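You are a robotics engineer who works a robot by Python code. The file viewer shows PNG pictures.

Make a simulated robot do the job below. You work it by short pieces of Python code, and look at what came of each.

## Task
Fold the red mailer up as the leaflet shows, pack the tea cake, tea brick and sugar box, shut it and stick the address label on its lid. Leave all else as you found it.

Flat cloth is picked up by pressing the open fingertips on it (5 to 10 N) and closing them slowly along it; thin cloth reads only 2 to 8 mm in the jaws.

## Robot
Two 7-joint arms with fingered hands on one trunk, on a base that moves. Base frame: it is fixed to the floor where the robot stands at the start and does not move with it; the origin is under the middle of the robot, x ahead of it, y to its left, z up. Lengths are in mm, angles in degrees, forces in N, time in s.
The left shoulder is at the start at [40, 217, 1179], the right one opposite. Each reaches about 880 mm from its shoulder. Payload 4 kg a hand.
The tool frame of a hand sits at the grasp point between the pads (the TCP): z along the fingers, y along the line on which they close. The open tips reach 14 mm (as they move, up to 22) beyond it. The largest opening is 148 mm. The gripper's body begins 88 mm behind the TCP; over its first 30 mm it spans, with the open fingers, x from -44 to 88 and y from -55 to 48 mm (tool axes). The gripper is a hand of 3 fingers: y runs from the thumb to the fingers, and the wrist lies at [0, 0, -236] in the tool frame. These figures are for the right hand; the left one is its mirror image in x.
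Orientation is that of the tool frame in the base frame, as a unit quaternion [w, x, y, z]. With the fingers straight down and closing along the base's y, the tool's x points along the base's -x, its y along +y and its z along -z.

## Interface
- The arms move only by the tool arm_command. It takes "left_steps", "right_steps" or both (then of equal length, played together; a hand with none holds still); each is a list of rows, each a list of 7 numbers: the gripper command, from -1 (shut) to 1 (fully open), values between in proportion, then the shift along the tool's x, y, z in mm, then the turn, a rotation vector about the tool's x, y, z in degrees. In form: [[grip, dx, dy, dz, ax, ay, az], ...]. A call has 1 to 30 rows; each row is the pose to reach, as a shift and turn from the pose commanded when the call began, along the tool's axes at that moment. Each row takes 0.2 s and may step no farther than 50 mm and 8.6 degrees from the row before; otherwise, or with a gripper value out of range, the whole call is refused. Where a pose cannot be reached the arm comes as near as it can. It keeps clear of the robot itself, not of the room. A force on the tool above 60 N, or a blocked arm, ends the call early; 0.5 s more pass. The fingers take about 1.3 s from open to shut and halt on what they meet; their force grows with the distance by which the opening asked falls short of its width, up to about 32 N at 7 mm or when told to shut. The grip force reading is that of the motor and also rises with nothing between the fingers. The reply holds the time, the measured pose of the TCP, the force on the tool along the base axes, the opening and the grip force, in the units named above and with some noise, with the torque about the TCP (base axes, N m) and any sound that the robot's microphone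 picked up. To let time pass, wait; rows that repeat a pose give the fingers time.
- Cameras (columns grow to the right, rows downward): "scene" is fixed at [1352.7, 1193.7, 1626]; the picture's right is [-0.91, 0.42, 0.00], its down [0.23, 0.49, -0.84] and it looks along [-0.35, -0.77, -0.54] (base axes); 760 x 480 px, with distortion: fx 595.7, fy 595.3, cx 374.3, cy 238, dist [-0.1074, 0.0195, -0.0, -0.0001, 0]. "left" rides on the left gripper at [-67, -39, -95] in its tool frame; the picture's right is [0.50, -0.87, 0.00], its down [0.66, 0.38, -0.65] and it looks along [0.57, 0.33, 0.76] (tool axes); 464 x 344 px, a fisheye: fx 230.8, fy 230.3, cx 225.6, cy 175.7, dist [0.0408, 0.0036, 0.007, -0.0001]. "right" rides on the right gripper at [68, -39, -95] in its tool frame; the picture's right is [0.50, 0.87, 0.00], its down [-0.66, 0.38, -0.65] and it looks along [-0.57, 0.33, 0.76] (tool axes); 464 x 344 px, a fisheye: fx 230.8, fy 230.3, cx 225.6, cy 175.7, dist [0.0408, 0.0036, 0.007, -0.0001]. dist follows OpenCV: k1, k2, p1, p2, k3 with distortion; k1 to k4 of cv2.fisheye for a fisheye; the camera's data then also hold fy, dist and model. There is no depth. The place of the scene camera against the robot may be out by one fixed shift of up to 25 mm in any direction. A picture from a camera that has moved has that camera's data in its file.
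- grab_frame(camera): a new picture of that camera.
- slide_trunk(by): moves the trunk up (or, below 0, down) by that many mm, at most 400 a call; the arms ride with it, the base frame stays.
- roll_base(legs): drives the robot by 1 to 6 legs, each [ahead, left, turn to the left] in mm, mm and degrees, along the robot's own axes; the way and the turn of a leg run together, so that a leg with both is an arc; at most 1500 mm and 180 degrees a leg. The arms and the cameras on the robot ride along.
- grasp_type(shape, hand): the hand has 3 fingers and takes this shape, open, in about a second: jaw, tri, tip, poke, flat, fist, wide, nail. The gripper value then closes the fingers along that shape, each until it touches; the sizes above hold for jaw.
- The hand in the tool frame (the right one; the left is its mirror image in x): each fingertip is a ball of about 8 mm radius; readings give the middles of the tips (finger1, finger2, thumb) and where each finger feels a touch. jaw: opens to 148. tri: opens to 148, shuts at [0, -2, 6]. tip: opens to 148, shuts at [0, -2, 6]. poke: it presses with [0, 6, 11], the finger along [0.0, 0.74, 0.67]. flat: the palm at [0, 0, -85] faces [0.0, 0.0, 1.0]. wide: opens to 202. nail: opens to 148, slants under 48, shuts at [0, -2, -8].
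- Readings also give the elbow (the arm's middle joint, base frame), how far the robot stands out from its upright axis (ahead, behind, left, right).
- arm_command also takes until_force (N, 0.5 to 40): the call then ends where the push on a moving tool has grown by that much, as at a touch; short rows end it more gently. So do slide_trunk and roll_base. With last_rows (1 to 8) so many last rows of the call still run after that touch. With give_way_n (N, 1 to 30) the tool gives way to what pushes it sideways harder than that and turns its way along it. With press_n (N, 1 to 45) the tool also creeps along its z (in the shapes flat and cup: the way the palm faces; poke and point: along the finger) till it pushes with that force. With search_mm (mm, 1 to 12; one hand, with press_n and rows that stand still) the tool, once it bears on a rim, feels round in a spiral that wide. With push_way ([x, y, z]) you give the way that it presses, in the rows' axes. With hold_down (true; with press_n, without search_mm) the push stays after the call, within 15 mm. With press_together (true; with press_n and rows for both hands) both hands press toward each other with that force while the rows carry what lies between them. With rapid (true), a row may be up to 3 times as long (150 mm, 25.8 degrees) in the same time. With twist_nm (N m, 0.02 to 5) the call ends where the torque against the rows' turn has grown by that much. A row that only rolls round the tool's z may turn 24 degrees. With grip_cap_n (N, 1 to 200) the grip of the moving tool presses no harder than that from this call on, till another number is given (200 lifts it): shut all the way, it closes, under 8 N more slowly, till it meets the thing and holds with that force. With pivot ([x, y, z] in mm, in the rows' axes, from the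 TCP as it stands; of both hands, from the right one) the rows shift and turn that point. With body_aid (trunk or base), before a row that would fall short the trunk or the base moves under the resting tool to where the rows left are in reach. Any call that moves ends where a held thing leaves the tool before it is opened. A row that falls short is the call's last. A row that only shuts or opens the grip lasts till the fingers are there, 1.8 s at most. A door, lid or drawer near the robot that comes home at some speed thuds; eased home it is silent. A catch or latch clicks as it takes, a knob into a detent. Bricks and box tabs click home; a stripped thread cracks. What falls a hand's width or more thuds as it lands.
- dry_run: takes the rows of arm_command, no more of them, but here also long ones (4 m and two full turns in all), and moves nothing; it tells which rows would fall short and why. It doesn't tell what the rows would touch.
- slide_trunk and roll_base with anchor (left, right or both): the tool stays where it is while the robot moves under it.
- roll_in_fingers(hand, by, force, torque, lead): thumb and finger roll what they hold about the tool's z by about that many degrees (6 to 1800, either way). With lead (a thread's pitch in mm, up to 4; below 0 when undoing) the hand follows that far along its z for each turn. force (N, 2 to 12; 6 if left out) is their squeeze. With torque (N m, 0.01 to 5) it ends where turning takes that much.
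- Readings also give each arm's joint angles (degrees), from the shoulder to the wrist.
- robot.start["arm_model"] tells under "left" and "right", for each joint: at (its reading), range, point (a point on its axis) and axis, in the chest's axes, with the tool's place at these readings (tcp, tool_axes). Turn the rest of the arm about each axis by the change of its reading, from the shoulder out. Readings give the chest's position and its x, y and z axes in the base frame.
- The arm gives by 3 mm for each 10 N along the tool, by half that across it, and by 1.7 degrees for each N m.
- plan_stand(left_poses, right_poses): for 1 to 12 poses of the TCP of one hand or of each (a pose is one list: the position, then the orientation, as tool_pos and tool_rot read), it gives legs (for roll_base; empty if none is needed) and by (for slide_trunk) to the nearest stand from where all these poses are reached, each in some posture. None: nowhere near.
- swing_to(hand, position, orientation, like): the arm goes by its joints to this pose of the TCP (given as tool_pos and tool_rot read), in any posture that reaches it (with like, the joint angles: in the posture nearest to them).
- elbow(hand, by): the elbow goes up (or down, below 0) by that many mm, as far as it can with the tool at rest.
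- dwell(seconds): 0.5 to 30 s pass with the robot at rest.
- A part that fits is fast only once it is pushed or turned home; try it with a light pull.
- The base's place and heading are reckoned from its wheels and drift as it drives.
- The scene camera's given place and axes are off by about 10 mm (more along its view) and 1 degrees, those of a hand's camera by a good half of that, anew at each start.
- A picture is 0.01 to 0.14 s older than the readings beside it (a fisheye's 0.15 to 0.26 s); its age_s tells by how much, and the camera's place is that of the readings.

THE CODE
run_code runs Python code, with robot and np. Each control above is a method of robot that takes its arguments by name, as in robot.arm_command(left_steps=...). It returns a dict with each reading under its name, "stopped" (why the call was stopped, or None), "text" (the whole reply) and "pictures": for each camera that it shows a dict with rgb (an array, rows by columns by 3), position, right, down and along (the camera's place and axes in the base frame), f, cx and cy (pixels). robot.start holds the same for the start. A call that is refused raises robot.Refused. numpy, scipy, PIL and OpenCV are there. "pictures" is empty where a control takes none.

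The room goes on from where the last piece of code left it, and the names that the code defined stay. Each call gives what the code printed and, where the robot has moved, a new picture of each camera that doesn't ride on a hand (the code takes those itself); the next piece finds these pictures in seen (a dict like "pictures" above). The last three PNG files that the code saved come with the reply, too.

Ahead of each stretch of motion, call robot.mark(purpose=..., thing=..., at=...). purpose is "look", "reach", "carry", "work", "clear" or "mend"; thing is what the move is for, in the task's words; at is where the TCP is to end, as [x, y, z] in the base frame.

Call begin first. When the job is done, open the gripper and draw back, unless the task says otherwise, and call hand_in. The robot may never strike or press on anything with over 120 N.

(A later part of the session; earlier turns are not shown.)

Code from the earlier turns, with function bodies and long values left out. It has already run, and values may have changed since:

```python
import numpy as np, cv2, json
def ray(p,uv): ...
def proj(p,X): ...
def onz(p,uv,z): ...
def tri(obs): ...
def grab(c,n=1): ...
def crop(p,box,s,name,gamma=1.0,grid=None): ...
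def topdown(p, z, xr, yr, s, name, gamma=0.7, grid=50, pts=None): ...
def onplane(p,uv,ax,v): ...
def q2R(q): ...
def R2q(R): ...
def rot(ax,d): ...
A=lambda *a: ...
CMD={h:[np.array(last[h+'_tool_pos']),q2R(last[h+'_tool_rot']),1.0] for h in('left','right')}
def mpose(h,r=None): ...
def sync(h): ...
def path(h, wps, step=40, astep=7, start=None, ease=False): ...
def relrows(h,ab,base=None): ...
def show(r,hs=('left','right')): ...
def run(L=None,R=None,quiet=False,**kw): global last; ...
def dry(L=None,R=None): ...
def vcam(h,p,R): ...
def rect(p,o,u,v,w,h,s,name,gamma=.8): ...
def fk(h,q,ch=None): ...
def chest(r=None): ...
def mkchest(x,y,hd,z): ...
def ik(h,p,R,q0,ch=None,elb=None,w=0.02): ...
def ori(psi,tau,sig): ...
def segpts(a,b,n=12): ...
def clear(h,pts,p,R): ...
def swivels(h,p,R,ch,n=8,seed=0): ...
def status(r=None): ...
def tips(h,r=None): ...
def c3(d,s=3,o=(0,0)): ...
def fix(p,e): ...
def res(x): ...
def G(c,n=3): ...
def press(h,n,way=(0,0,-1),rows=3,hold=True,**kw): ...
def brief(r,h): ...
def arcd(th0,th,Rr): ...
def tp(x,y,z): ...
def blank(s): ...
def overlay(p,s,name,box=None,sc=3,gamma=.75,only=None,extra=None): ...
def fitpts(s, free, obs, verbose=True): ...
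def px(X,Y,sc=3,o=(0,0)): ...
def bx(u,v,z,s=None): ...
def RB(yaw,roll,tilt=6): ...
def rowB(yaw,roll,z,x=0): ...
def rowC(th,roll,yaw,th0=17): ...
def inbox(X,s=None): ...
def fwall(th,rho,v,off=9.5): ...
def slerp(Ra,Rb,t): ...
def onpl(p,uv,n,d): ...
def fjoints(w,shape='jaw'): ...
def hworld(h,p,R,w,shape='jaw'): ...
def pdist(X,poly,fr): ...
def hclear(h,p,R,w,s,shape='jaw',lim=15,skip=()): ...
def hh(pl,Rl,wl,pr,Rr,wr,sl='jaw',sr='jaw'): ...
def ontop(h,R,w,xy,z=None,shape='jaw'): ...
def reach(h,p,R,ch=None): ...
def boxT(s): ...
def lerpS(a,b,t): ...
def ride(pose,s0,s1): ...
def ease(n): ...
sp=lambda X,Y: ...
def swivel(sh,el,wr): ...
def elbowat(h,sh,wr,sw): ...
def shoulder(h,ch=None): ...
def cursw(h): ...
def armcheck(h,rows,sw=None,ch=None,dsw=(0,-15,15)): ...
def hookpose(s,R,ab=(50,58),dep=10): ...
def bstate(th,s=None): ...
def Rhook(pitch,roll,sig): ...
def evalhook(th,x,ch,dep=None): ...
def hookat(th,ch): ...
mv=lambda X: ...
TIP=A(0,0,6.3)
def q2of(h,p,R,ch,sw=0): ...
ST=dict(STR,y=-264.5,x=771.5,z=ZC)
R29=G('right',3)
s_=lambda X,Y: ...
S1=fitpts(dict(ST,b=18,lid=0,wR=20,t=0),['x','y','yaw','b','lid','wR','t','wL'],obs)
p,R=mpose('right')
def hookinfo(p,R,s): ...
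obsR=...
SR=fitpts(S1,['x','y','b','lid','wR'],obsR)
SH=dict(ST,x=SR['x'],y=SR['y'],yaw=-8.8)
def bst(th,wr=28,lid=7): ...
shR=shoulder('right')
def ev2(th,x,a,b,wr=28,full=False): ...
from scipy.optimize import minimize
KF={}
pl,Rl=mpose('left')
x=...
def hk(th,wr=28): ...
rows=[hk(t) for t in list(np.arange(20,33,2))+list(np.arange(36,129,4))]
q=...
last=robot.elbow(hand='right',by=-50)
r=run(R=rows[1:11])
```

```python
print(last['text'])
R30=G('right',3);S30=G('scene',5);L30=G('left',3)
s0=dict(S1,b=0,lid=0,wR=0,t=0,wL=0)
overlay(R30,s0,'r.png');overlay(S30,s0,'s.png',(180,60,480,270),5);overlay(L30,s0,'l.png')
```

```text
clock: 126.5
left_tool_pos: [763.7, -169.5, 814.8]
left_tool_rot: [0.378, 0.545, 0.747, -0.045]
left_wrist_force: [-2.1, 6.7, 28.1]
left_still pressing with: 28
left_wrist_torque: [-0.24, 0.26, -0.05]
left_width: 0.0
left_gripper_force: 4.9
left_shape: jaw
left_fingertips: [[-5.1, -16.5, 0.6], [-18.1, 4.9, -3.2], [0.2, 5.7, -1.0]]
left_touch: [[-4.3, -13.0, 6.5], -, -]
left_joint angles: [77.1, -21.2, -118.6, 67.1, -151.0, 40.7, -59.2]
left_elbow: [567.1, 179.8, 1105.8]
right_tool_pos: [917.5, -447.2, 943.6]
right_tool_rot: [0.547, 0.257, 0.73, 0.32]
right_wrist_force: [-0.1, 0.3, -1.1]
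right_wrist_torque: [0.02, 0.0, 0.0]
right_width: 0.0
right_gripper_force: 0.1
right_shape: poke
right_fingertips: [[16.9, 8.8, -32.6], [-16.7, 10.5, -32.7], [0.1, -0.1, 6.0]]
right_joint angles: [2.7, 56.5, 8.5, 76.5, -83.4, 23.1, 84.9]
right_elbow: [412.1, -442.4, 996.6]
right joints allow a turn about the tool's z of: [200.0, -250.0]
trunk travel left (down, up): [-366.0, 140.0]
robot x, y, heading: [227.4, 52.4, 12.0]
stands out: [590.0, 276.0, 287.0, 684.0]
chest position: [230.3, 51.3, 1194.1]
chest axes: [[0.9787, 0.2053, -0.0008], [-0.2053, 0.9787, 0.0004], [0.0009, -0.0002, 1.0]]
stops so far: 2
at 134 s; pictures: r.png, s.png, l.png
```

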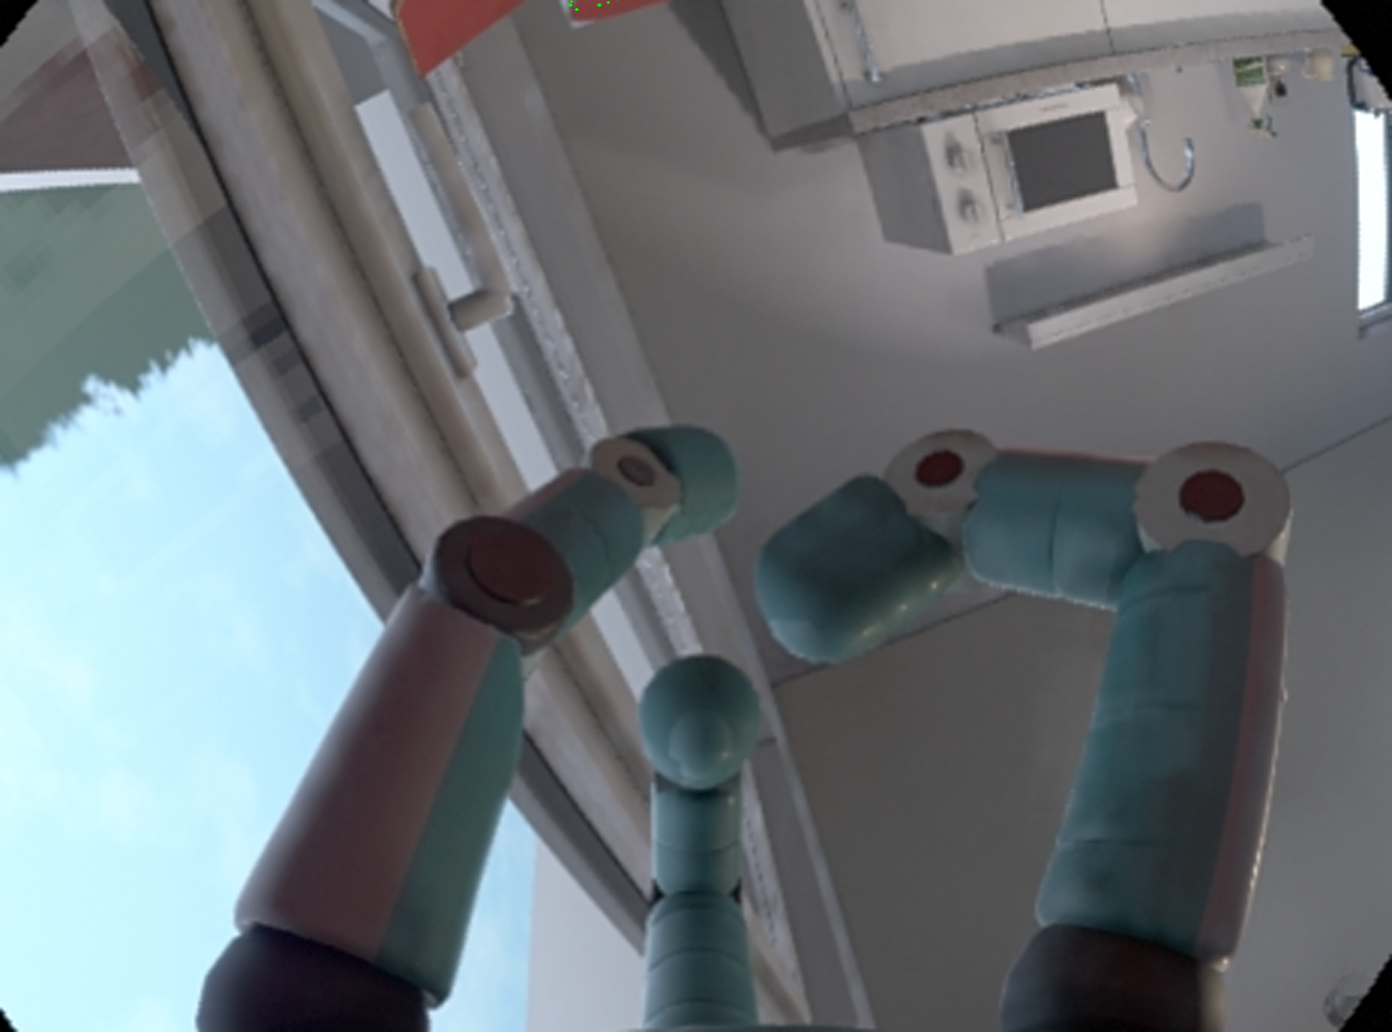

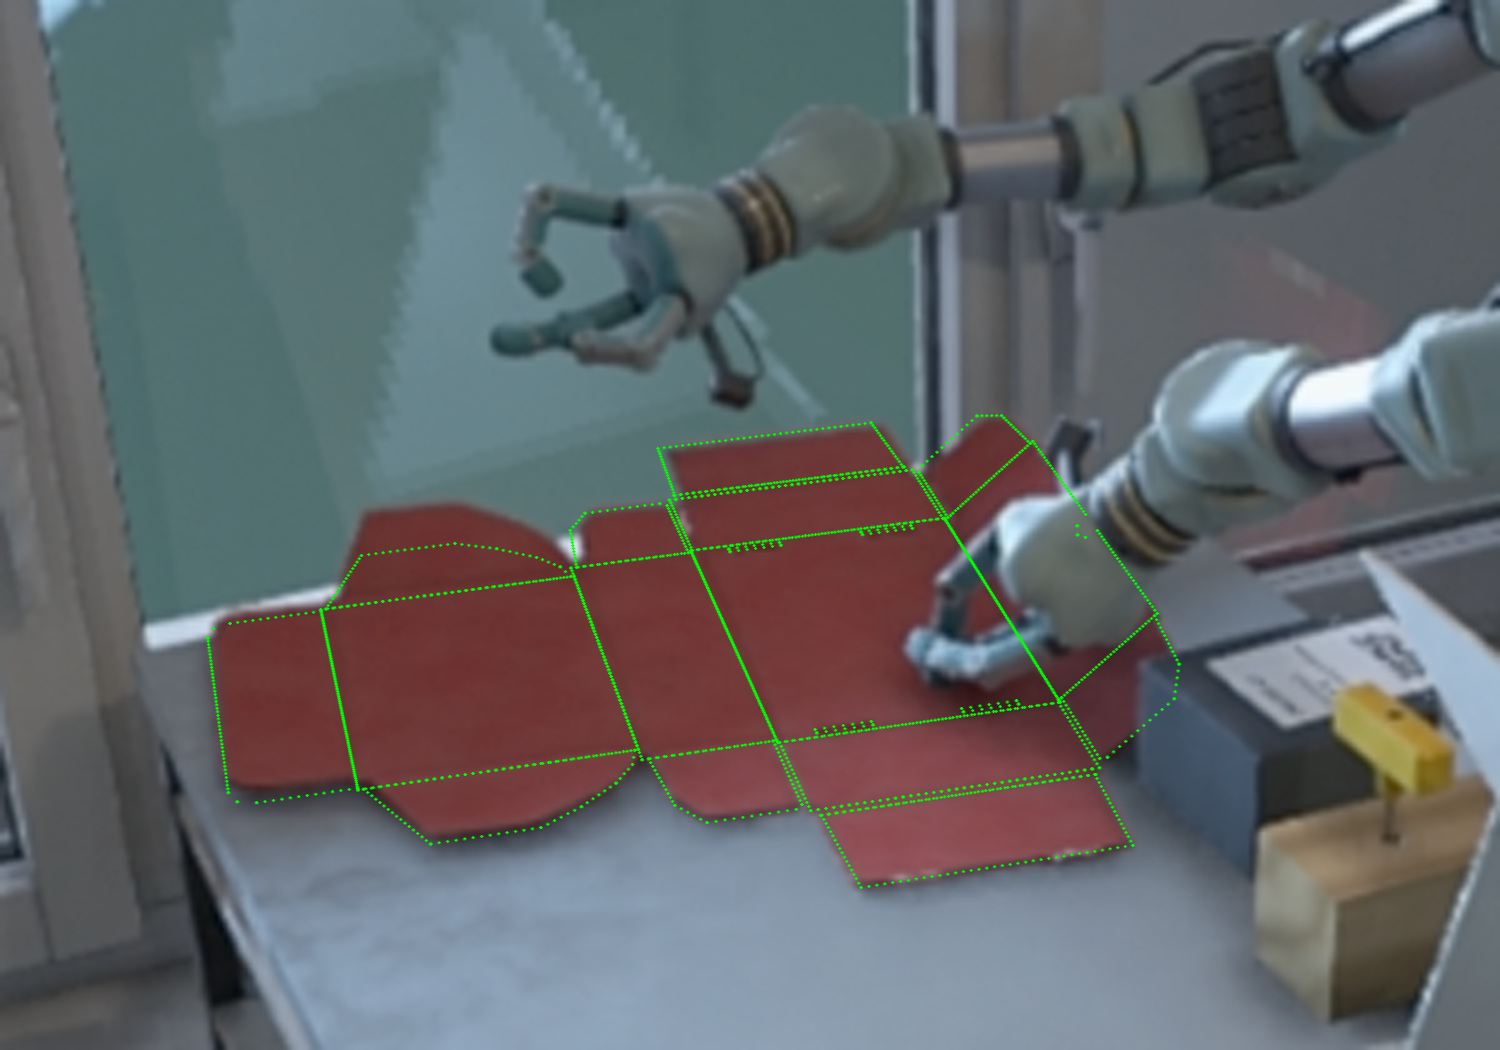

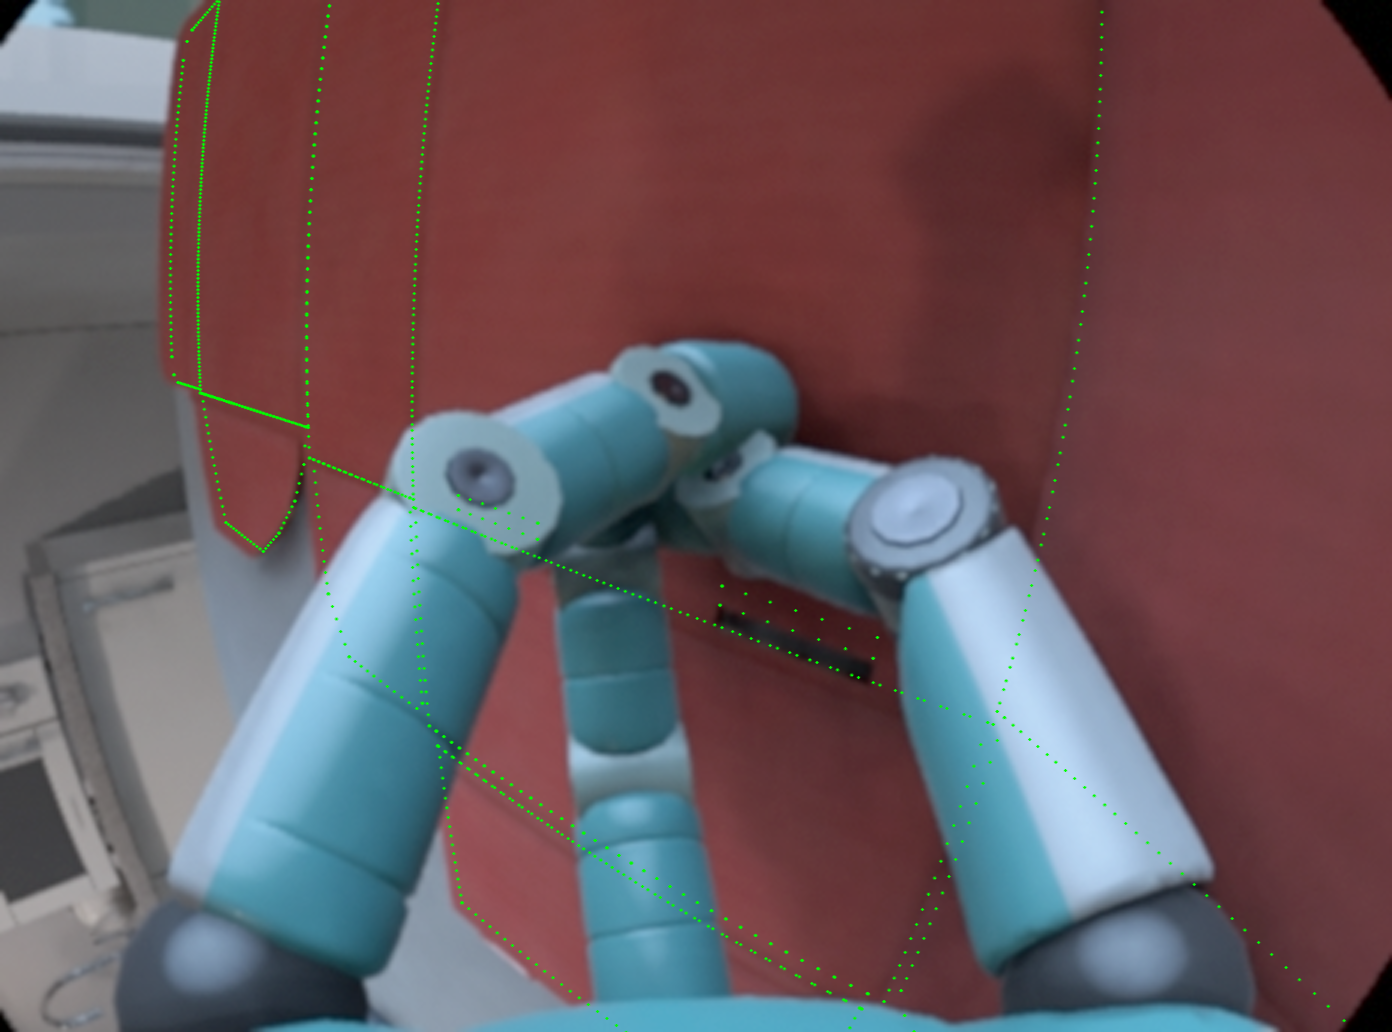

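```python
obs=[(S30,'wR',5,s_(365,511)),(S30,'wR',4,s_(463,503)),(S30,'wR',6,s_(336,598)),(S30,'lid',2,s_(360,781)),(S30,'wL',5,s_(425,834)),
(S30,'floor',3,s_(707,548)),(S30,'floor',2,s_(782,742)),(S30,'iL',2,s_(853,884)),(S30,'iL',1,s_(1127,845)),(S30,'iR',2,s_(677,452)),(S30,'iR',1,s_(890,428)),(S30,'t',('e',3),s_(222,700)),(S30,'ebL',4,s_(712,817))]
S2=fitpts(dict(S1,b=2,lid=0,wR=35,t=0,wL=0),['x','y','yaw','b','lid','wR'],obs)
S3=fitpts(dict(S2,x=SR['x'],y=SR['y']),['wR','lid'],[(R30,'wR',5,px(425,76)),(R30,'wR',4,px(395,8)),(R30,'wR',('e',5),px(515,8))])
overlay(R30,S3,'r.png');overlay(S30,S2,'s.png',(180,60,480,270),5)
for w in (2,20,40,60,80): print(w,np.round(fjoints(w,'jaw'),1).tolist())
```

```text
{'x': 768.1, 'y': -263.5, 'yaw': -10.0, 'b': -4.3, 'lid': 7.4, 'wR': 26.2} res [ 1.6 -0.2  0.9  0.2  0.1  0.2 -0.2 -0.3  0.7  0.6 -1.   0.2 -0.6  0.   0.3  0.9  0.4  0.9 -0.5 -1.1 -0.4 -1.   0.3 -7.6 -1.1]
{'wR': 33.0, 'lid': 6.0} res [-1.6  2.4  0.1  0.8  4.8]
2 [[36.0, -92.0], [37.7, -39.0], [24.4, -8.3], [9.0, 6.0]]
20 [[36.0, -92.0], [46.5, -40.1], [31.4, -10.2], [18.0, 6.0]]
40 [[36.0, -92.0], [53.7, -42.0], [38.9, -12.0], [28.0, 6.0]]
60 [[36.0, -92.0], [59.0, -44.3], [46.2, -13.3], [38.0, 6.0]]
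80 [[36.0, -92.0], [63.0, -46.4], [53.3, -14.3], [48.0, 6.0]]
at 134 s; pictures: r.png, s.png
```

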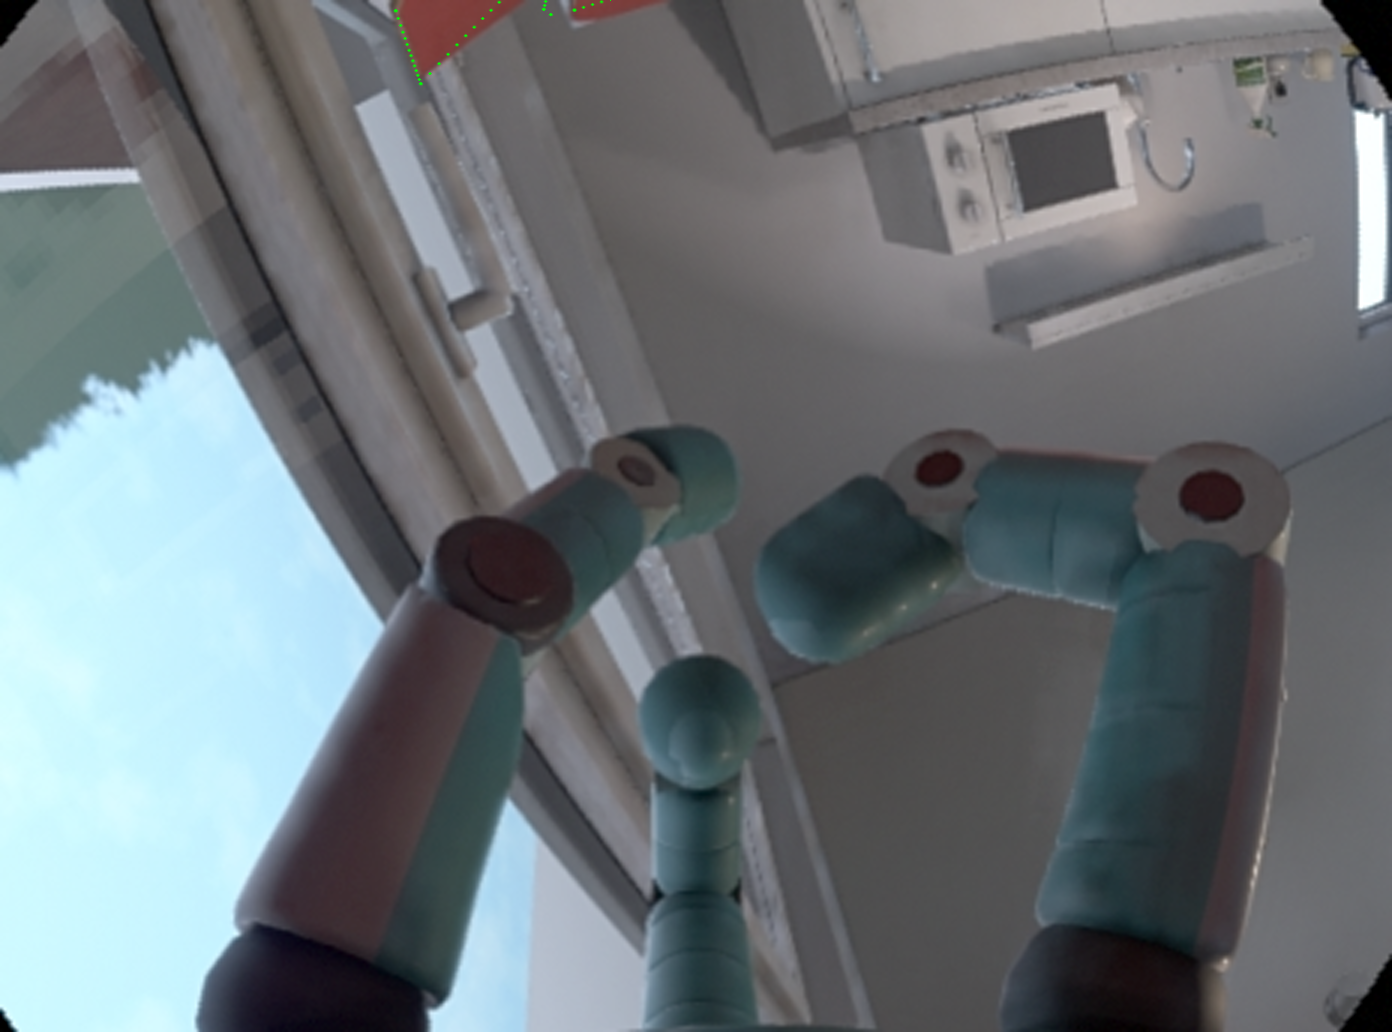

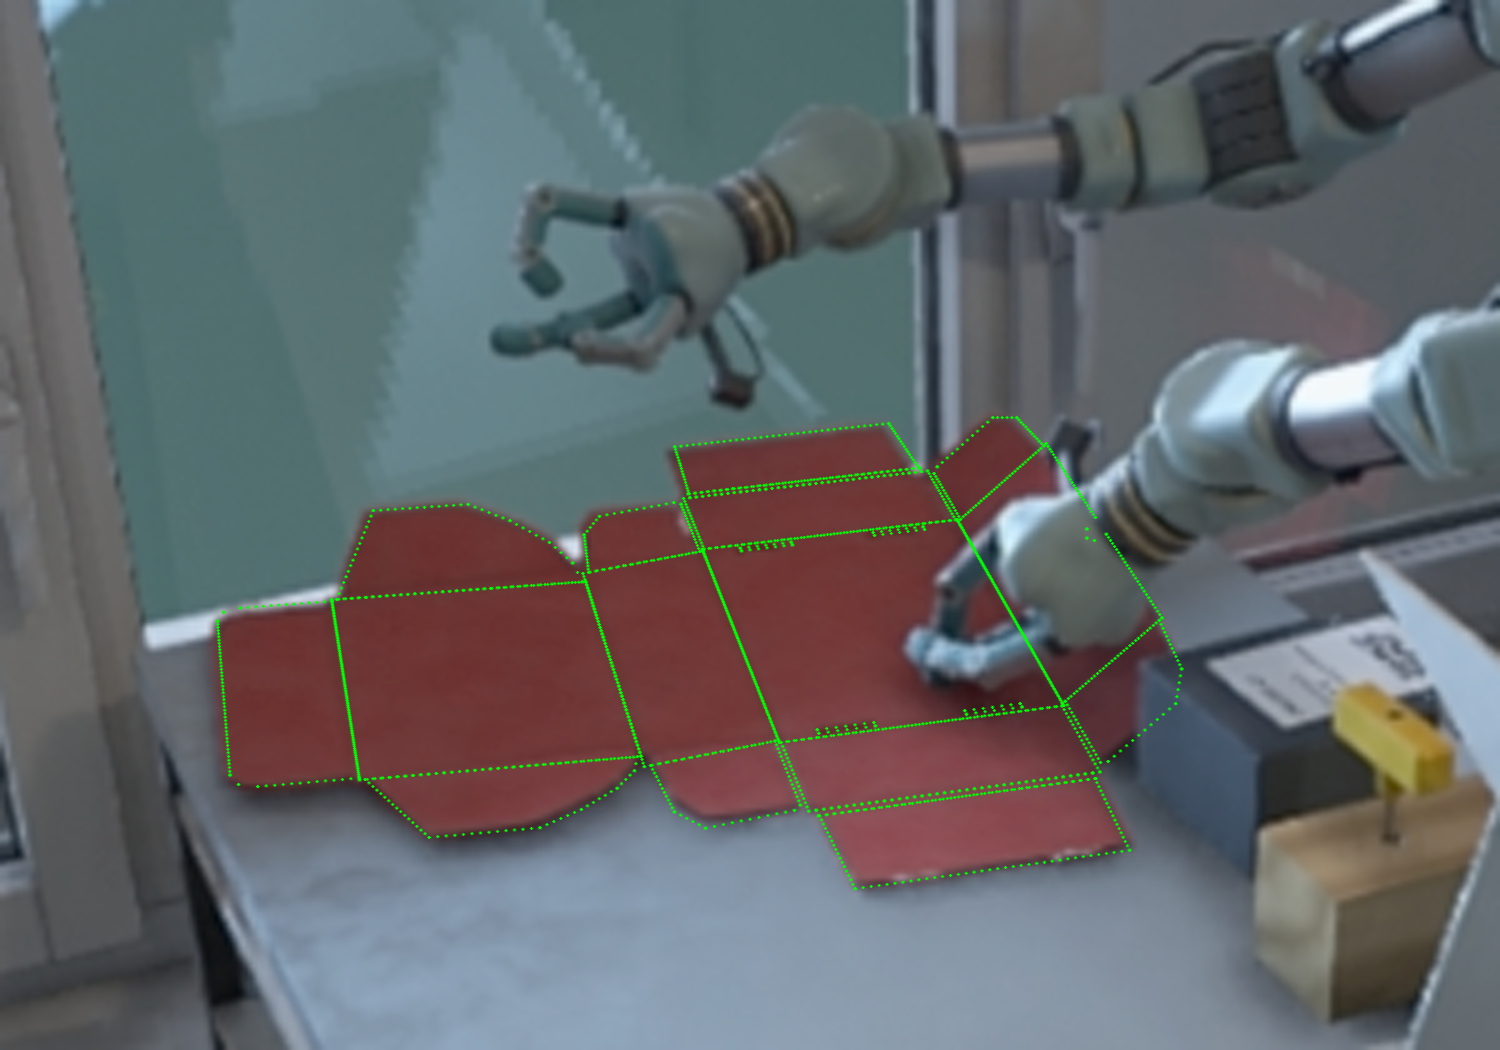

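```python
SH=dict(ST,x=767,y=-266,yaw=-9.6,b=1,lid=1,wR=28,t=0)
def gw(w): return w/74-1
def pinchpose(s,k,a,b,phi,pt=(0,-3,6),sR=None,flip=1):
    o,a_,b_,n=blank(s)[1][k];P=o+a_*a+b_*b-1.1*n
    if sR is not None: o,a_,b_,n=blank(sR)[1][k]
    f=np.radians(phi);z=np.cos(f)*b_-np.sin(f)*a_;y=n*flip;R=np.stack([np.cross(y,z),y,z],1)
    return P-R@A(*pt),R
def rep(h,p,R,w,s,shape='jaw',lim=20,sw=-25,skip=()):
    X,rad,tag=hworld(h,p,R,w,shape);wr=p-236*R[:,2];el=elbowat(h,shoulder(h),wr,sw)
    on=(X[:,1]>-430-rad)&(X[:,0]>530-rad)
    print(p.round(),'wr',wr.round(),'el',el.round(),'reach',reach(h,p,R),'ymin',int((X[:,1]-rad).min()),'tab',int((X[on,2]-rad[on]).min()-800) if on.any() else '-',hclear(h,p,R,w,s,shape,lim,skip))
for wh,phi in((50,36),(55,38),(60,38)):
    print(wh,phi)
    p0,R0=pinchpose(SH,'wR',50,92,phi,(0,-10,6),dict(SH,wR=wh))
    for back in(50,25,0): rep('right',p0-R0[:,2]*back,R0,56,SH)
print('sweep')
for w,op,b_ in((40,44,2),(55,28,4),(70,12,6),(70,8,6)):
    s=dict(SH,wR=w,b=b_,lid=b_/3);p1,R1=pinchpose(s,'wR',47,92,38,(0,-op/2+1,6),dict(s,wR=max(w,55+(w-28)/42*15)));rep('right',p1,R1,op,s)
print('arc')
for th,pit in((6,58),(20,60),(45,68),(70,78),(90,85),(110,88),(120,85),(128,80)):
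    s=dict(SH,wR=70,b=th,lid=5);p1,R1=pinchpose(s,'wR',47,92,90-pit+th+5);print(th,90-pit+th+5,end=' ');rep('right',p1,R1,8,s,skip=('wR',),lim=30)
```

```text
50 36
[ 937. -464.  859.] wr [ 730. -520.  959.] el [ 472. -429. 1016.] reach 605 ymin -571 tab 40 {'ebR': (12, 'cam'), 'wR': (18, 'tip0'), 'sR': (9, 'cam'), 'rR': (9, 'cam'), 'iR': (10, 'cam')}
[ 959. -458.  849.] wr [ 752. -514.  948.] el [ 502. -412. 1020.] reach 621 ymin -565 tab 29 {'ebR': (-2, 'cam'), 'wR': (11, 'tip2'), 'sR': (5, 'cam'), 'rR': (9, 'cam'), 'iR': (12, 'cam')}
[ 981. -453.  838.] wr [ 774. -508.  938.] el [ 541. -386. 1030.] reach 638 ymin -560 tab 19 {'ebR': (-12, 'cam'), 'lid': (14, 'tip0'), 'wR': (7, 'tip0'), 'sR': (19, 'cam')}
55 38
[ 938. -463.  862.] wr [ 737. -513.  974.] el [ 474. -432. 1021.] reach 600 ymin -565 tab 40 {'wR': (18, 'tip2'), 'sR': (19, 'cam'), 'rR': (18, 'cam'), 'iR': (18, 'cam')}
[ 960. -457.  850.] wr [ 759. -508.  962.] el [ 503. -415. 1025.] reach 617 ymin -559 tab 28 {'ebR': (6, 'cam'), 'wR': (10, 'tip2'), 'sR': (11, 'cam'), 'rR': (14, 'cam'), 'iR': (16, 'cam')}
[ 981. -452.  838.] wr [ 780. -502.  950.] el [ 537. -390. 1032.] reach 634 ymin -554 tab 16 {'ebR': (-6, 'cam'), 'lid': (12, 'tip0'), 'wR': (5, 'tip0')}
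60 38
[ 939. -460.  863.] wr [ 739. -500.  982.] el [ 471. -433. 1021.] reach 591 ymin -551 tab 38 {'wR': (18, 'tip0')}
[ 960. -455.  850.] wr [ 760. -495.  969.] el [ 498. -418. 1023.] reach 608 ymin -547 tab 25 {'ebR': (10, 'cam'), 'wR': (9, 'tip2'), 'sR': (14, 'cam'), 'rR': (17, 'cam'), 'iR': (18, 'cam')}
[ 981. -451.  837.] wr [ 782. -491.  957.] el [ 529. -396. 1029.] reach 627 ymin -543 tab 13 {'ebR': (-3, 'cam'), 'lid': (9, 'tip0'), 'wR': (2, 'tip0')}
sweep
[ 983. -434.  852.] wr [ 782. -475.  968.] el [ 518. -404. 1026.] reach 614 ymin -527 tab 30 {'ebR': (9, 'cam'), 'wR': (-1, 'tip2')}
[ 981. -431.  862.] wr [ 776. -459.  976.] el [ 505. -411. 1021.] reach 599 ymin -511 tab 41 {'ebR': (16, 'cam'), 'wR': (0, 'tip2')}
[ 978. -426.  871.] wr [ 770. -441.  980.] el [ 494. -415. 1016.] reach 583 ymin -493 tab 26 {'wR': (0, 'tip2')}
[ 978. -428.  870.] wr [ 770. -443.  979.] el [ 494. -415. 1016.] reach 584 ymin -495 tab 50 {'wR': (0, 'tip0')}
arc
6 43 [ 975. -428.  875.] wr [ 771. -449.  990.] el [ 495. -419. 1022.] reach 584 ymin -500 tab 55 {'ebR': (29, 'cam')}
20 55 [ 954. -424.  910.] wr [ 746. -456. 1018.] el [ 468. -439. 1027.] reach 560 ymin -508 tab 89 {}
45 72 [ 898. -415.  957.] wr [ 679. -456. 1036.] el [ 401. -462. 1018.] reach 503 ymin -508 tab 131 {}
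70 87 [ 827. -403.  974.] wr [ 599. -446. 1020.] el [ 321. -461.  994.] reach 447 ymin -498 tab 138 {}
90 100 [ 768. -393.  965.] wr [ 537. -435.  987.] el [ 259. -439.  969.] reach 416 ymin -486 tab 122 {}
110 117 [ 717. -384.  937.] wr [ 483. -418.  951.] el [ 205. -403.  947.] reach 398 ymin -469 tab 85 {'efR': (26, 'cam')}
120 130 [ 695. -380.  917.] wr [ 462. -404.  944.] el [ 183. -387.  941.] reach 384 ymin -463 tab 48 {'efR': (19, 'cam')}
128 143 [ 681. -378.  899.] wr [ 450. -388.  946.] el [ 171. -377.  939.] reach 368 ymin -457 tab 42 {'f': (16, 'f0.0'), 'efR': (16, 'f0.0')}
at 134 s; pictures: none, as the robot has not moved
```

```python
for wh,phi,b_,dz in((66,44,82,3),(70,45,82,4),(70,47,78,4),(74,46,82,5)):
    print(wh,phi,b_)
    p0,R0=pinchpose(SH,'wR',52,b_,phi,(0,-10,6),dict(SH,wR=wh));p0=p0+A(0,0,dz)
    for back in(25,0): rep('right',p0-R0[:,2]*back,R0,56,SH,lim=25)
    X,rad,tag=hworld('right',p0,R0,56);o,a_,bb,n=blank(SH)[1]['wR']
    for t in('tip0','tip1','tip2'):
        T=X[tag==t][0];print('   ',t,inbox(T,SH).round(),np.round([(T-o)@a_,(T-o)@bb,(T-o)@n]))
```

```text
66 44 82
[ 952. -455.  856.] wr [ 769. -491.  999.] el [ 500. -424. 1036.] reach 602 ymin -543 tab 30 {'wR': (9, 'tip2')}
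[ 972. -451.  841.] wr [ 788. -487.  984.] el [ 527. -404. 1039.] reach 620 ymin -539 tab 14 {'ebR': (16, 'cam'), 'lid': (13, 'tip0'), 'wR': (2, 'tip0')}
    tip0 [ 216. -121.  823.] [18. 60. 10.]
    tip1 [ 258. -139.  865.] [ 54. 104.  37.]
    tip2 [ 237. -179.  822.] [ 69.  82. -19.]
70 45 82
[ 953. -453.  857.] wr [ 773. -481. 1008.] el [ 502. -424. 1038.] reach 597 ymin -532 tab 29 {'wR': (10, 'tip2')}
[ 972. -450.  841.] wr [ 792. -478.  992.] el [ 527. -405. 1040.] reach 615 ymin -529 tab 13 {'ebR': (22, 'cam'), 'lid': (12, 'tip0'), 'wR': (0, 'tip0')}
    tip0 [ 215. -122.  822.] [19. 60.  8.]
    tip1 [ 258. -137.  865.] [ 52. 104.  38.]
    tip2 [ 237. -180.  825.] [ 71.  82. -17.]
70 47 78
[ 950. -453.  858.] wr [ 776. -483. 1014.] el [ 504. -425. 1042.] reach 598 ymin -535 tab 31 {'wR': (10, 'tip2')}
[ 968. -450.  841.] wr [ 794. -480.  998.] el [ 529. -406. 1043.] reach 616 ymin -532 tab 14 {'lid': (13, 'tip0'), 'wR': (1, 'tip0')}
    tip0 [ 211. -122.  822.] [19. 55.  9.]
    tip1 [ 255. -136.  864.] [ 51. 101.  37.]
    tip2 [ 233. -180.  825.] [ 71.  78. -17.]
74 46 82
[ 953. -452.  858.] wr [ 778. -470. 1016.] el [ 504. -423. 1040.] reach 593 ymin -521 tab 29 {'wR': (10, 'tip2')}
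[ 972. -450.  842.] wr [ 797. -468.  999.] el [ 528. -405. 1041.] reach 611 ymin -519 tab 12 {'lid': (12, 'tip0'), 'wR': (-1, 'tip0')}
    tip0 [ 215. -123.  821.] [19. 60.  7.]
    tip1 [ 259. -134.  864.] [ 49. 105.  38.]
    tip2 [ 237. -180.  828.] [ 73.  82. -15.]
at 134 s; pictures: none, as the robot has not moved
```

```python
pA,RA=pinchpose(SH,'wR',52,84,45,(0,-10,6),dict(SH,wR=70));pA=pA+rot('z',SH['yaw'])@A(0,-2,3)
robot.mark(purpose='mend',thing='lid wing of the red mailer',at=pA.round().tolist())
last=robot.grasp_type(shape='jaw',hand='right');sync('right');CMD['right'][2]=1
rows=path('right',[(pA-RA[:,2]*45+A(0,0,12),RA,gw(52),8),(pA-RA[:,2]*14,RA,gw(52),2)])
for i in(1,3,5,7,9): rep('right',rows[i][0],rows[i][1],(rows[i][2]+1)*74,SH)
r=run(R=rows);status()
R31=G('right',3);overlay(R31,SH,'r.png')
```

```text
[ 923. -450.  928.] wr [ 704. -494. 1003.] el [ 428. -452. 1017.] reach 554 ymin -546 tab 100 {}
[ 928. -452.  912.] wr [ 720. -495. 1015.] el [ 444. -450. 1026.] reach 562 ymin -546 tab 82 {}
[ 934. -455.  897.] wr [ 739. -492. 1024.] el [ 463. -446. 1035.] reach 572 ymin -543 tab 67 {}
[ 939. -458.  881.] wr [ 760. -485. 1032.] el [ 485. -438. 1044.] reach 582 ymin -537 tab 54 {}
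[ 963. -454.  849.] wr [ 783. -482. 1000.] el [ 515. -415. 1040.] reach 608 ymin -533 tab 22 {'wR': (5, 'tip0')}
t 137.9 stopped: None
  right [ 961.5 -453.6  848.2] err [-1.3  0.6 -0.9] aerr 0.5 F [-0.4, -0.5, -0.5] w 51.9 gf 0.1 elb [510.0, -422.9, 1042.6] q [35, 58, -27, 52, -108, 43, 77]
  extra {'left_still pressing with': 28, 'left_touch': [[-3.4, -13.4, 6.0], None, None], "right joints allow a turn about the tool's z of": [120.0, -250.0], 'stops so far': 2}
left {'sd': 37, 'T': 92, 'leaf': 102, 'disp': 25, 'ymin': -216}
right {'sd': 401, 'T': 453, 'leaf': 516, 'disp': 329, 'ymin': -535}
at 139 s; pictures: scene, r.png
```

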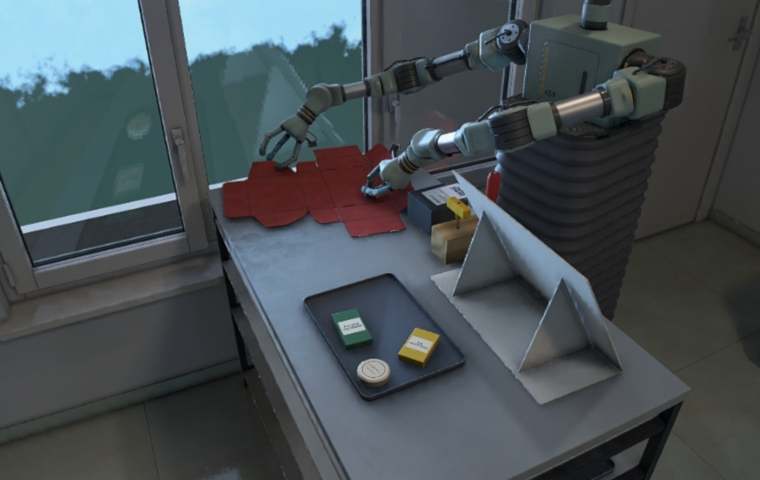

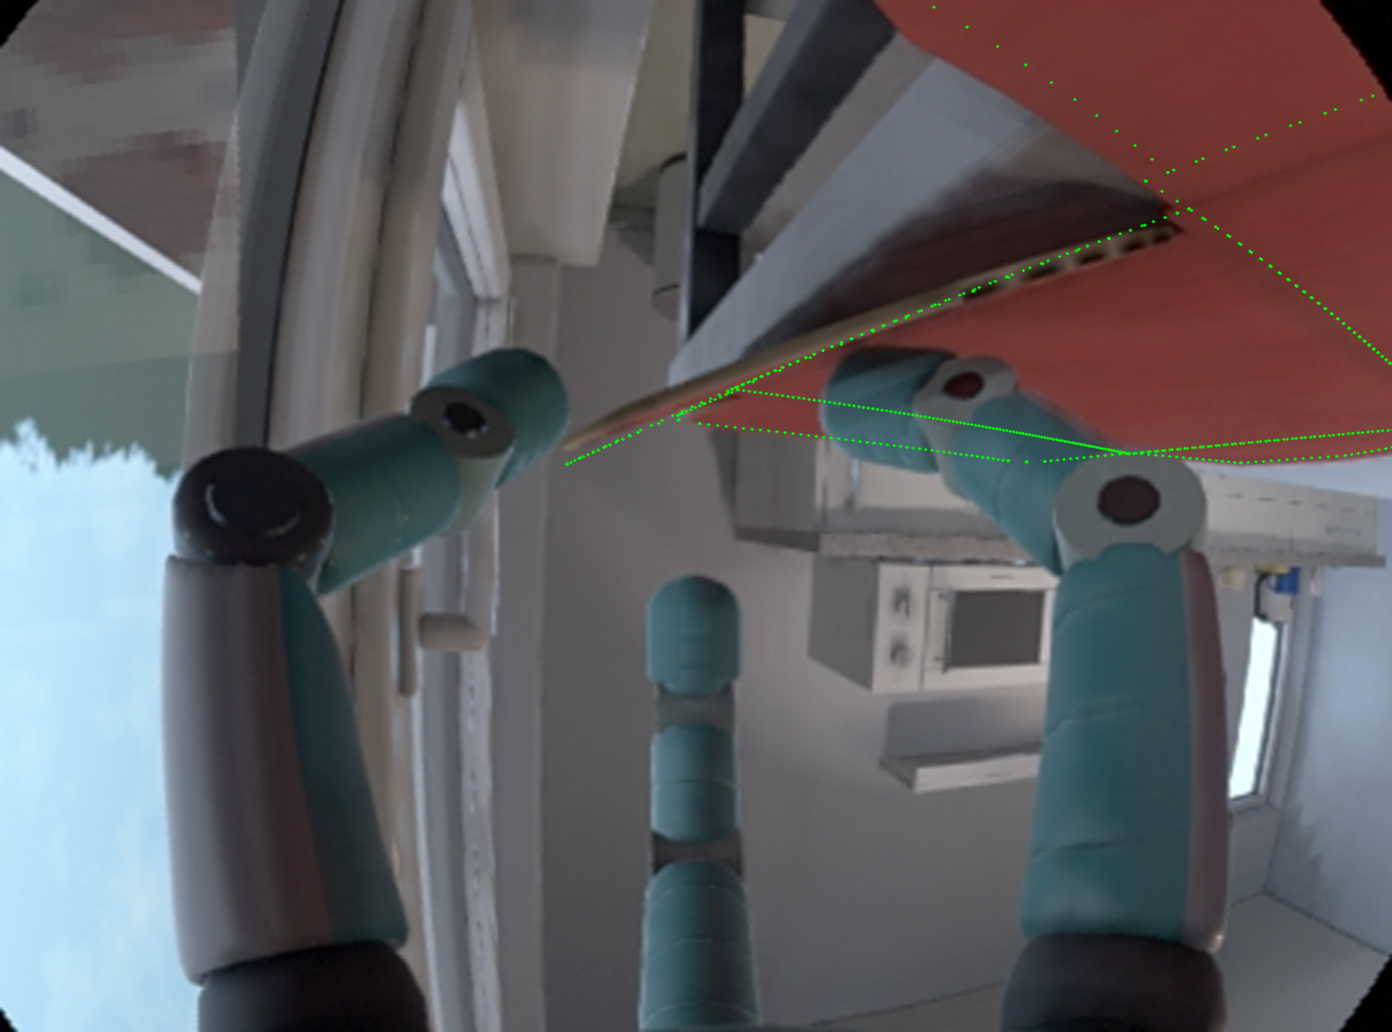

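```python
def bythumb(uvz,op,R,s=SH): return bx(*uvz,s)-R@A(0,-(8+op/2),6),R,gw(op)
W=[bythumb(q,op,RA) for q,op in(((238,-181,824),50),((240,-166,825),40),((242,-152,834),27),((243,-142,843),16),((244,-135,849),9))]
for w_,ww in zip(W,(28,30,44,58,70)): rep('right',w_[0],w_[1],(w_[2]+1)*74,dict(SH,wR=ww))
robot.mark(purpose='reach',thing='lid wing of the red mailer',at=W[-1][0].round().tolist())
rows=path('right',W,step=10)
r=run(R=rows)
r=run(R=[(W[-1][0],RA,-1)]*2,grip_cap_n=10)
print(r['right_fingertips'],r['right_wrist_torque'])
R32=G('right',3);S32=G('scene',3);sg=dict(SH,wR=70,b=5,lid=2)
overlay(R32,sg,'r.png');overlay(S32,sg,'s.png',(180,60,480,270),5)
```

```text
[ 972. -454.  839.] wr [ 792. -482.  990.] el [ 529. -404. 1040.] reach 618 ymin -533 tab 13 {'lid': (16, 'tip0'), 'wR': (-3, 'tip0')}
[ 975. -444.  838.] wr [ 796. -472.  989.] el [ 530. -402. 1039.] reach 616 ymin -523 tab 14 {'ebR': (19, 'cam'), 'lid': (12, 'tip0'), 'wR': (1, 'tip0')}
[ 979. -437.  845.] wr [ 799. -465.  996.] el [ 531. -403. 1040.] reach 612 ymin -516 tab 24 {'lid': (19, 'tip0'), 'wR': (0, 'tip2')}
[ 981. -432.  852.] wr [ 801. -460. 1003.] el [ 530. -404. 1042.] reach 609 ymin -511 tab 33 {'wR': (-2, 'tip2')}
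[ 982. -429.  857.] wr [ 803. -456. 1008.] el [ 531. -405. 1044.] reach 607 ymin -508 tab 39 {'wR': (0, 'tip2')}
t 142.1 stopped: None
  right [ 981.7 -427.6  855.5] err [-0.6  1.3 -1.6] aerr 0.3 F [-1.9, -1.0, -0.9] w 15.7 gf 30.6 elb [527.1, -408.4, 1044.3] q [40, 56, -30, 52, -113, 43, 82]
  extra {'left_still pressing with': 28, 'left_touch': [[-4.4, -12.1, 7.3], None, None], 'right_touch': [None, None, [-0.9, -6.0, 3.6]], "right joints allow a turn about the tool's z of": [120.0, -260.0], 'stops so far': 2}
t 143.5 stopped: None
  right [ 981.9 -427.9  855.9] err [-0.4  1.  -1.2] aerr 0.3 F [-1.6, -1.1, 0.0] w 13.7 gf 10.3 elb [527.1, -408.4, 1044.3] q [40, 56, -30, 52, -113, 43, 82]
  extra {'left_mean force': [-1.94, 5.14, 26.73], 'left_still pressing with': 28, 'left_touch': [[-3.9, -12.8, 7.0], None, None], 'right_mean force': [-1.87, -0.6, -0.9], 'right_touch': [None, None, [-0.8, -5.7, 3.4]], "right joints allow a turn about the tool's z of": [120.0, -260.0], 'stops so far': 2}
[[6.0, 4.0, 2.1], [-4.7, 3.3, 1.8], [0.4, -12.5, 4.2]] [0.03, 0.01, 0.03]
at 146 s; pictures: scene, r.png, s.png
```

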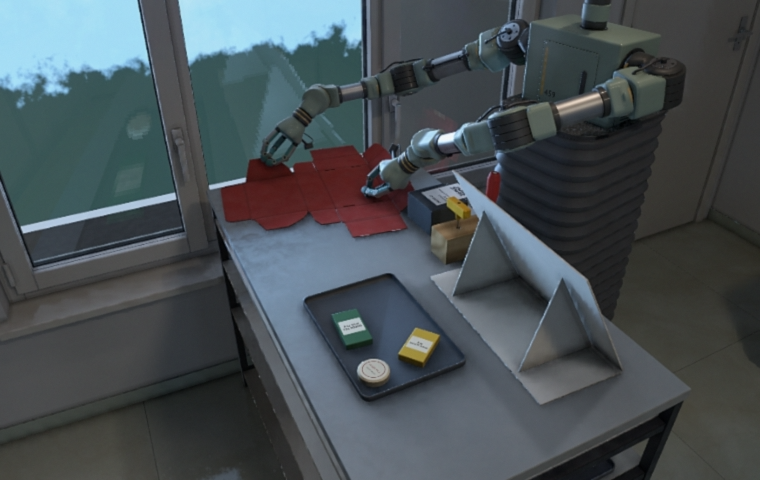

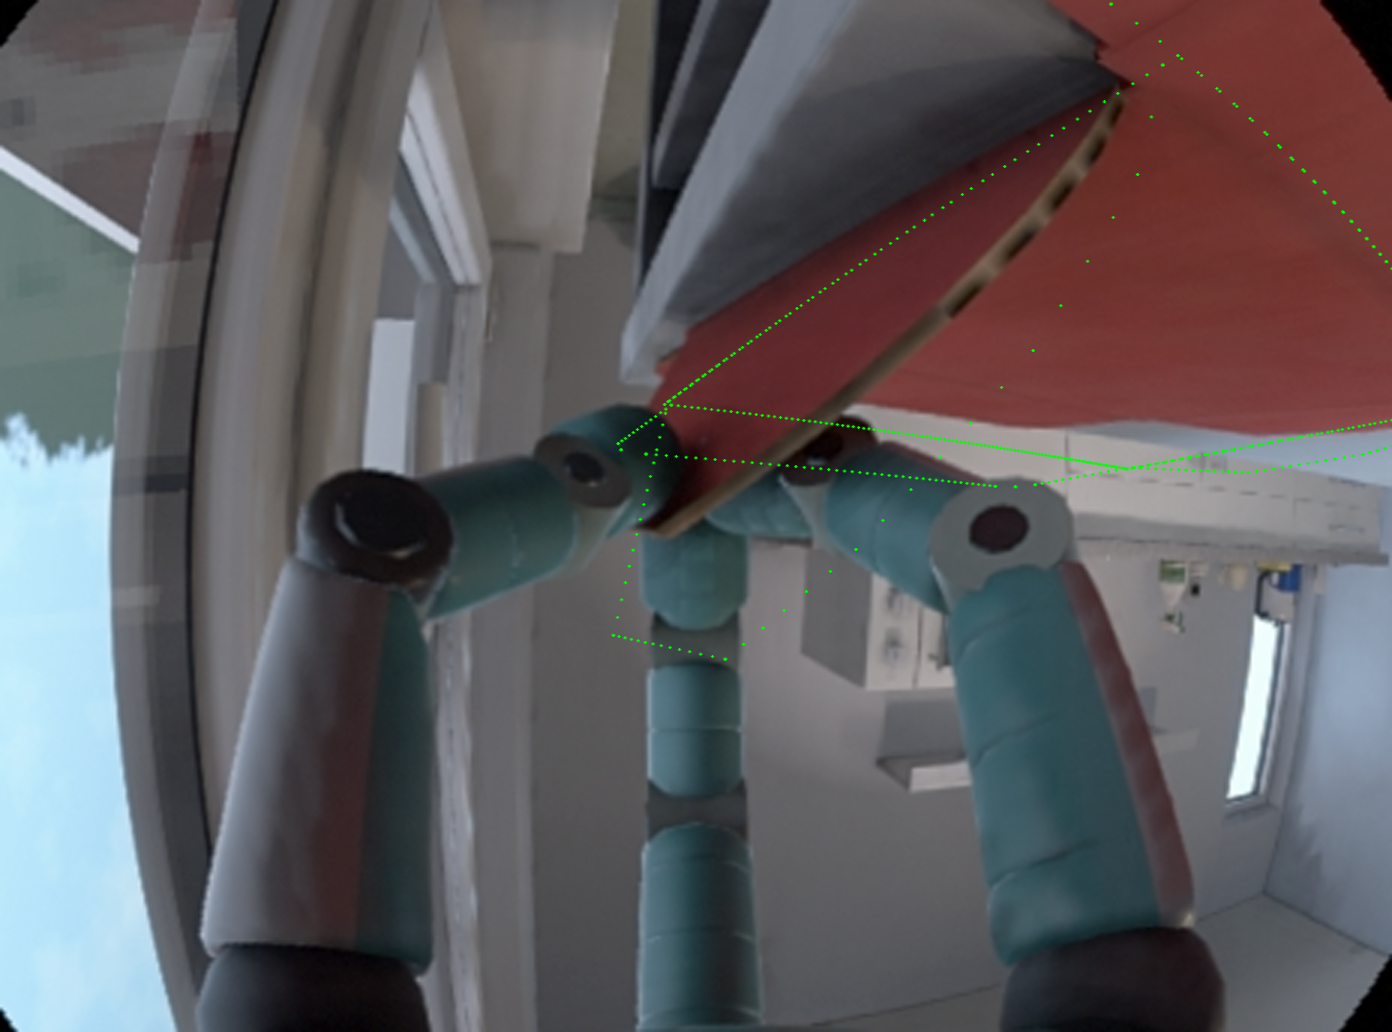

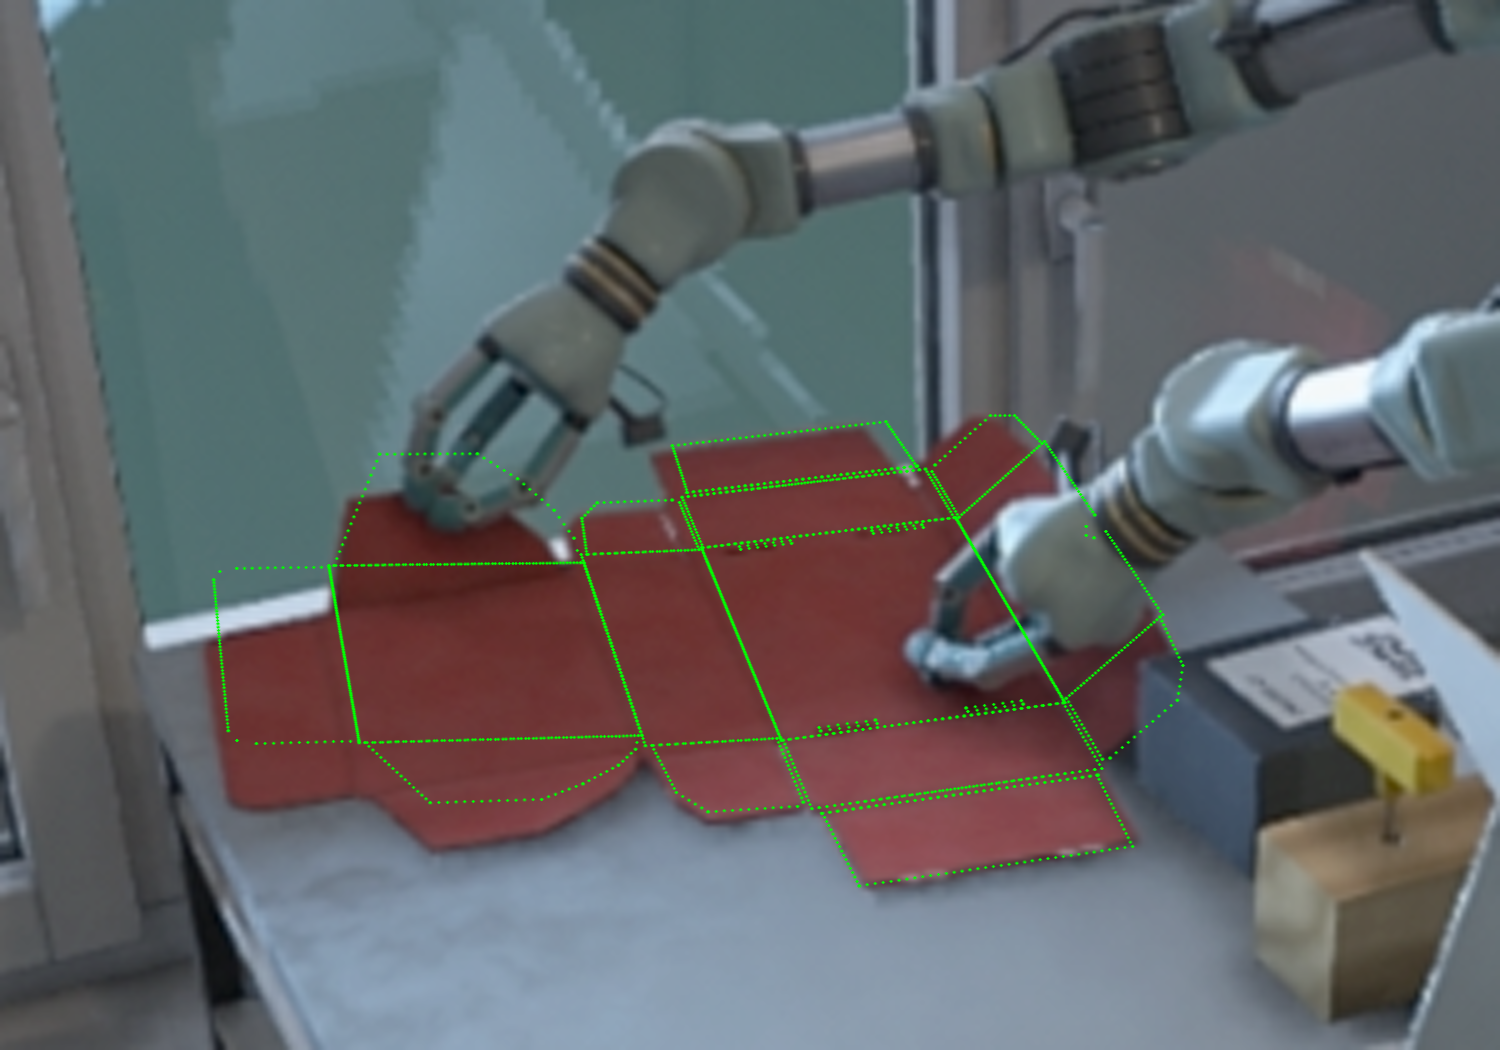

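```python
obsR=[(R32,'wR',0,px(1125,86)),(R32,'wR',3,px(948,318)),(R32,'wR',4,px(668,538)),(R32,'wR',6,px(690,330)),(R32,'wR',('e',6),px(880,215)),(R32,'t',('e',3),px(1150,428)),(R32,'t',('e',3),px(900,408))]
SR=fitpts(dict(sg,b=0,lid=0,wR=60),['x','y','yaw','b','lid','wR'],obsR)
overlay(R32,SR,'r.png')
obs=[(S32,'wR',5,s_(348,498)),(S32,'wR',6,s_(330,614)),(S32,'lid',2,s_(360,797)),(S32,'wL',5,s_(432,850)),(S32,'iL',2,s_(872,892)),(S32,'iL',1,s_(1138,844)),(S32,'iR',2,s_(652,458)),(S32,'iR',1,s_(862,431)),(S32,'t',('e',3),s_(216,720)),(S32,'ebL',3,s_(712,822))]
S2=fitpts(dict(sg,b=0,lid=0,wR=60),['x','y','yaw','wR'],obs)
overlay(S32,S2,'s.png',(180,60,480,270),5)
for s in(SR,S2):
    o,a_,bb,n=blank(s)[1]['wR']
    print([np.round([(T-o)@a_,(T-o)@bb,(T-o)@n]).tolist() for T in tips('right')])
```

```text
{'x': 787.5, 'y': -248.8, 'yaw': -11.3, 'b': -3.9, 'lid': 5.1, 'wR': 54.6} res [  0.4  -0.2 -49.5  22.5   1.7 -20.3   0.2  -1.1   0.1  -9.3  -1. ]
{'x': 773.4, 'y': -263.5, 'yaw': -7.6, 'wR': 58.9} res [ 0.7  0.2 -1.6  0.2  0.  -0.1  0.6  0.1 -0.7 -0.3  0.3  0.4 -0.3 -1.3  0.3 -1.3  0.   0.   0.9]
[[57.0, 68.0, 12.0], [64.0, 75.0, 14.0], [64.0, 74.0, -3.0]]
[[53.0, 70.0, 8.0], [61.0, 77.0, 9.0], [59.0, 75.0, -8.0]]
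at 146 s; pictures: r.png, s.png
```

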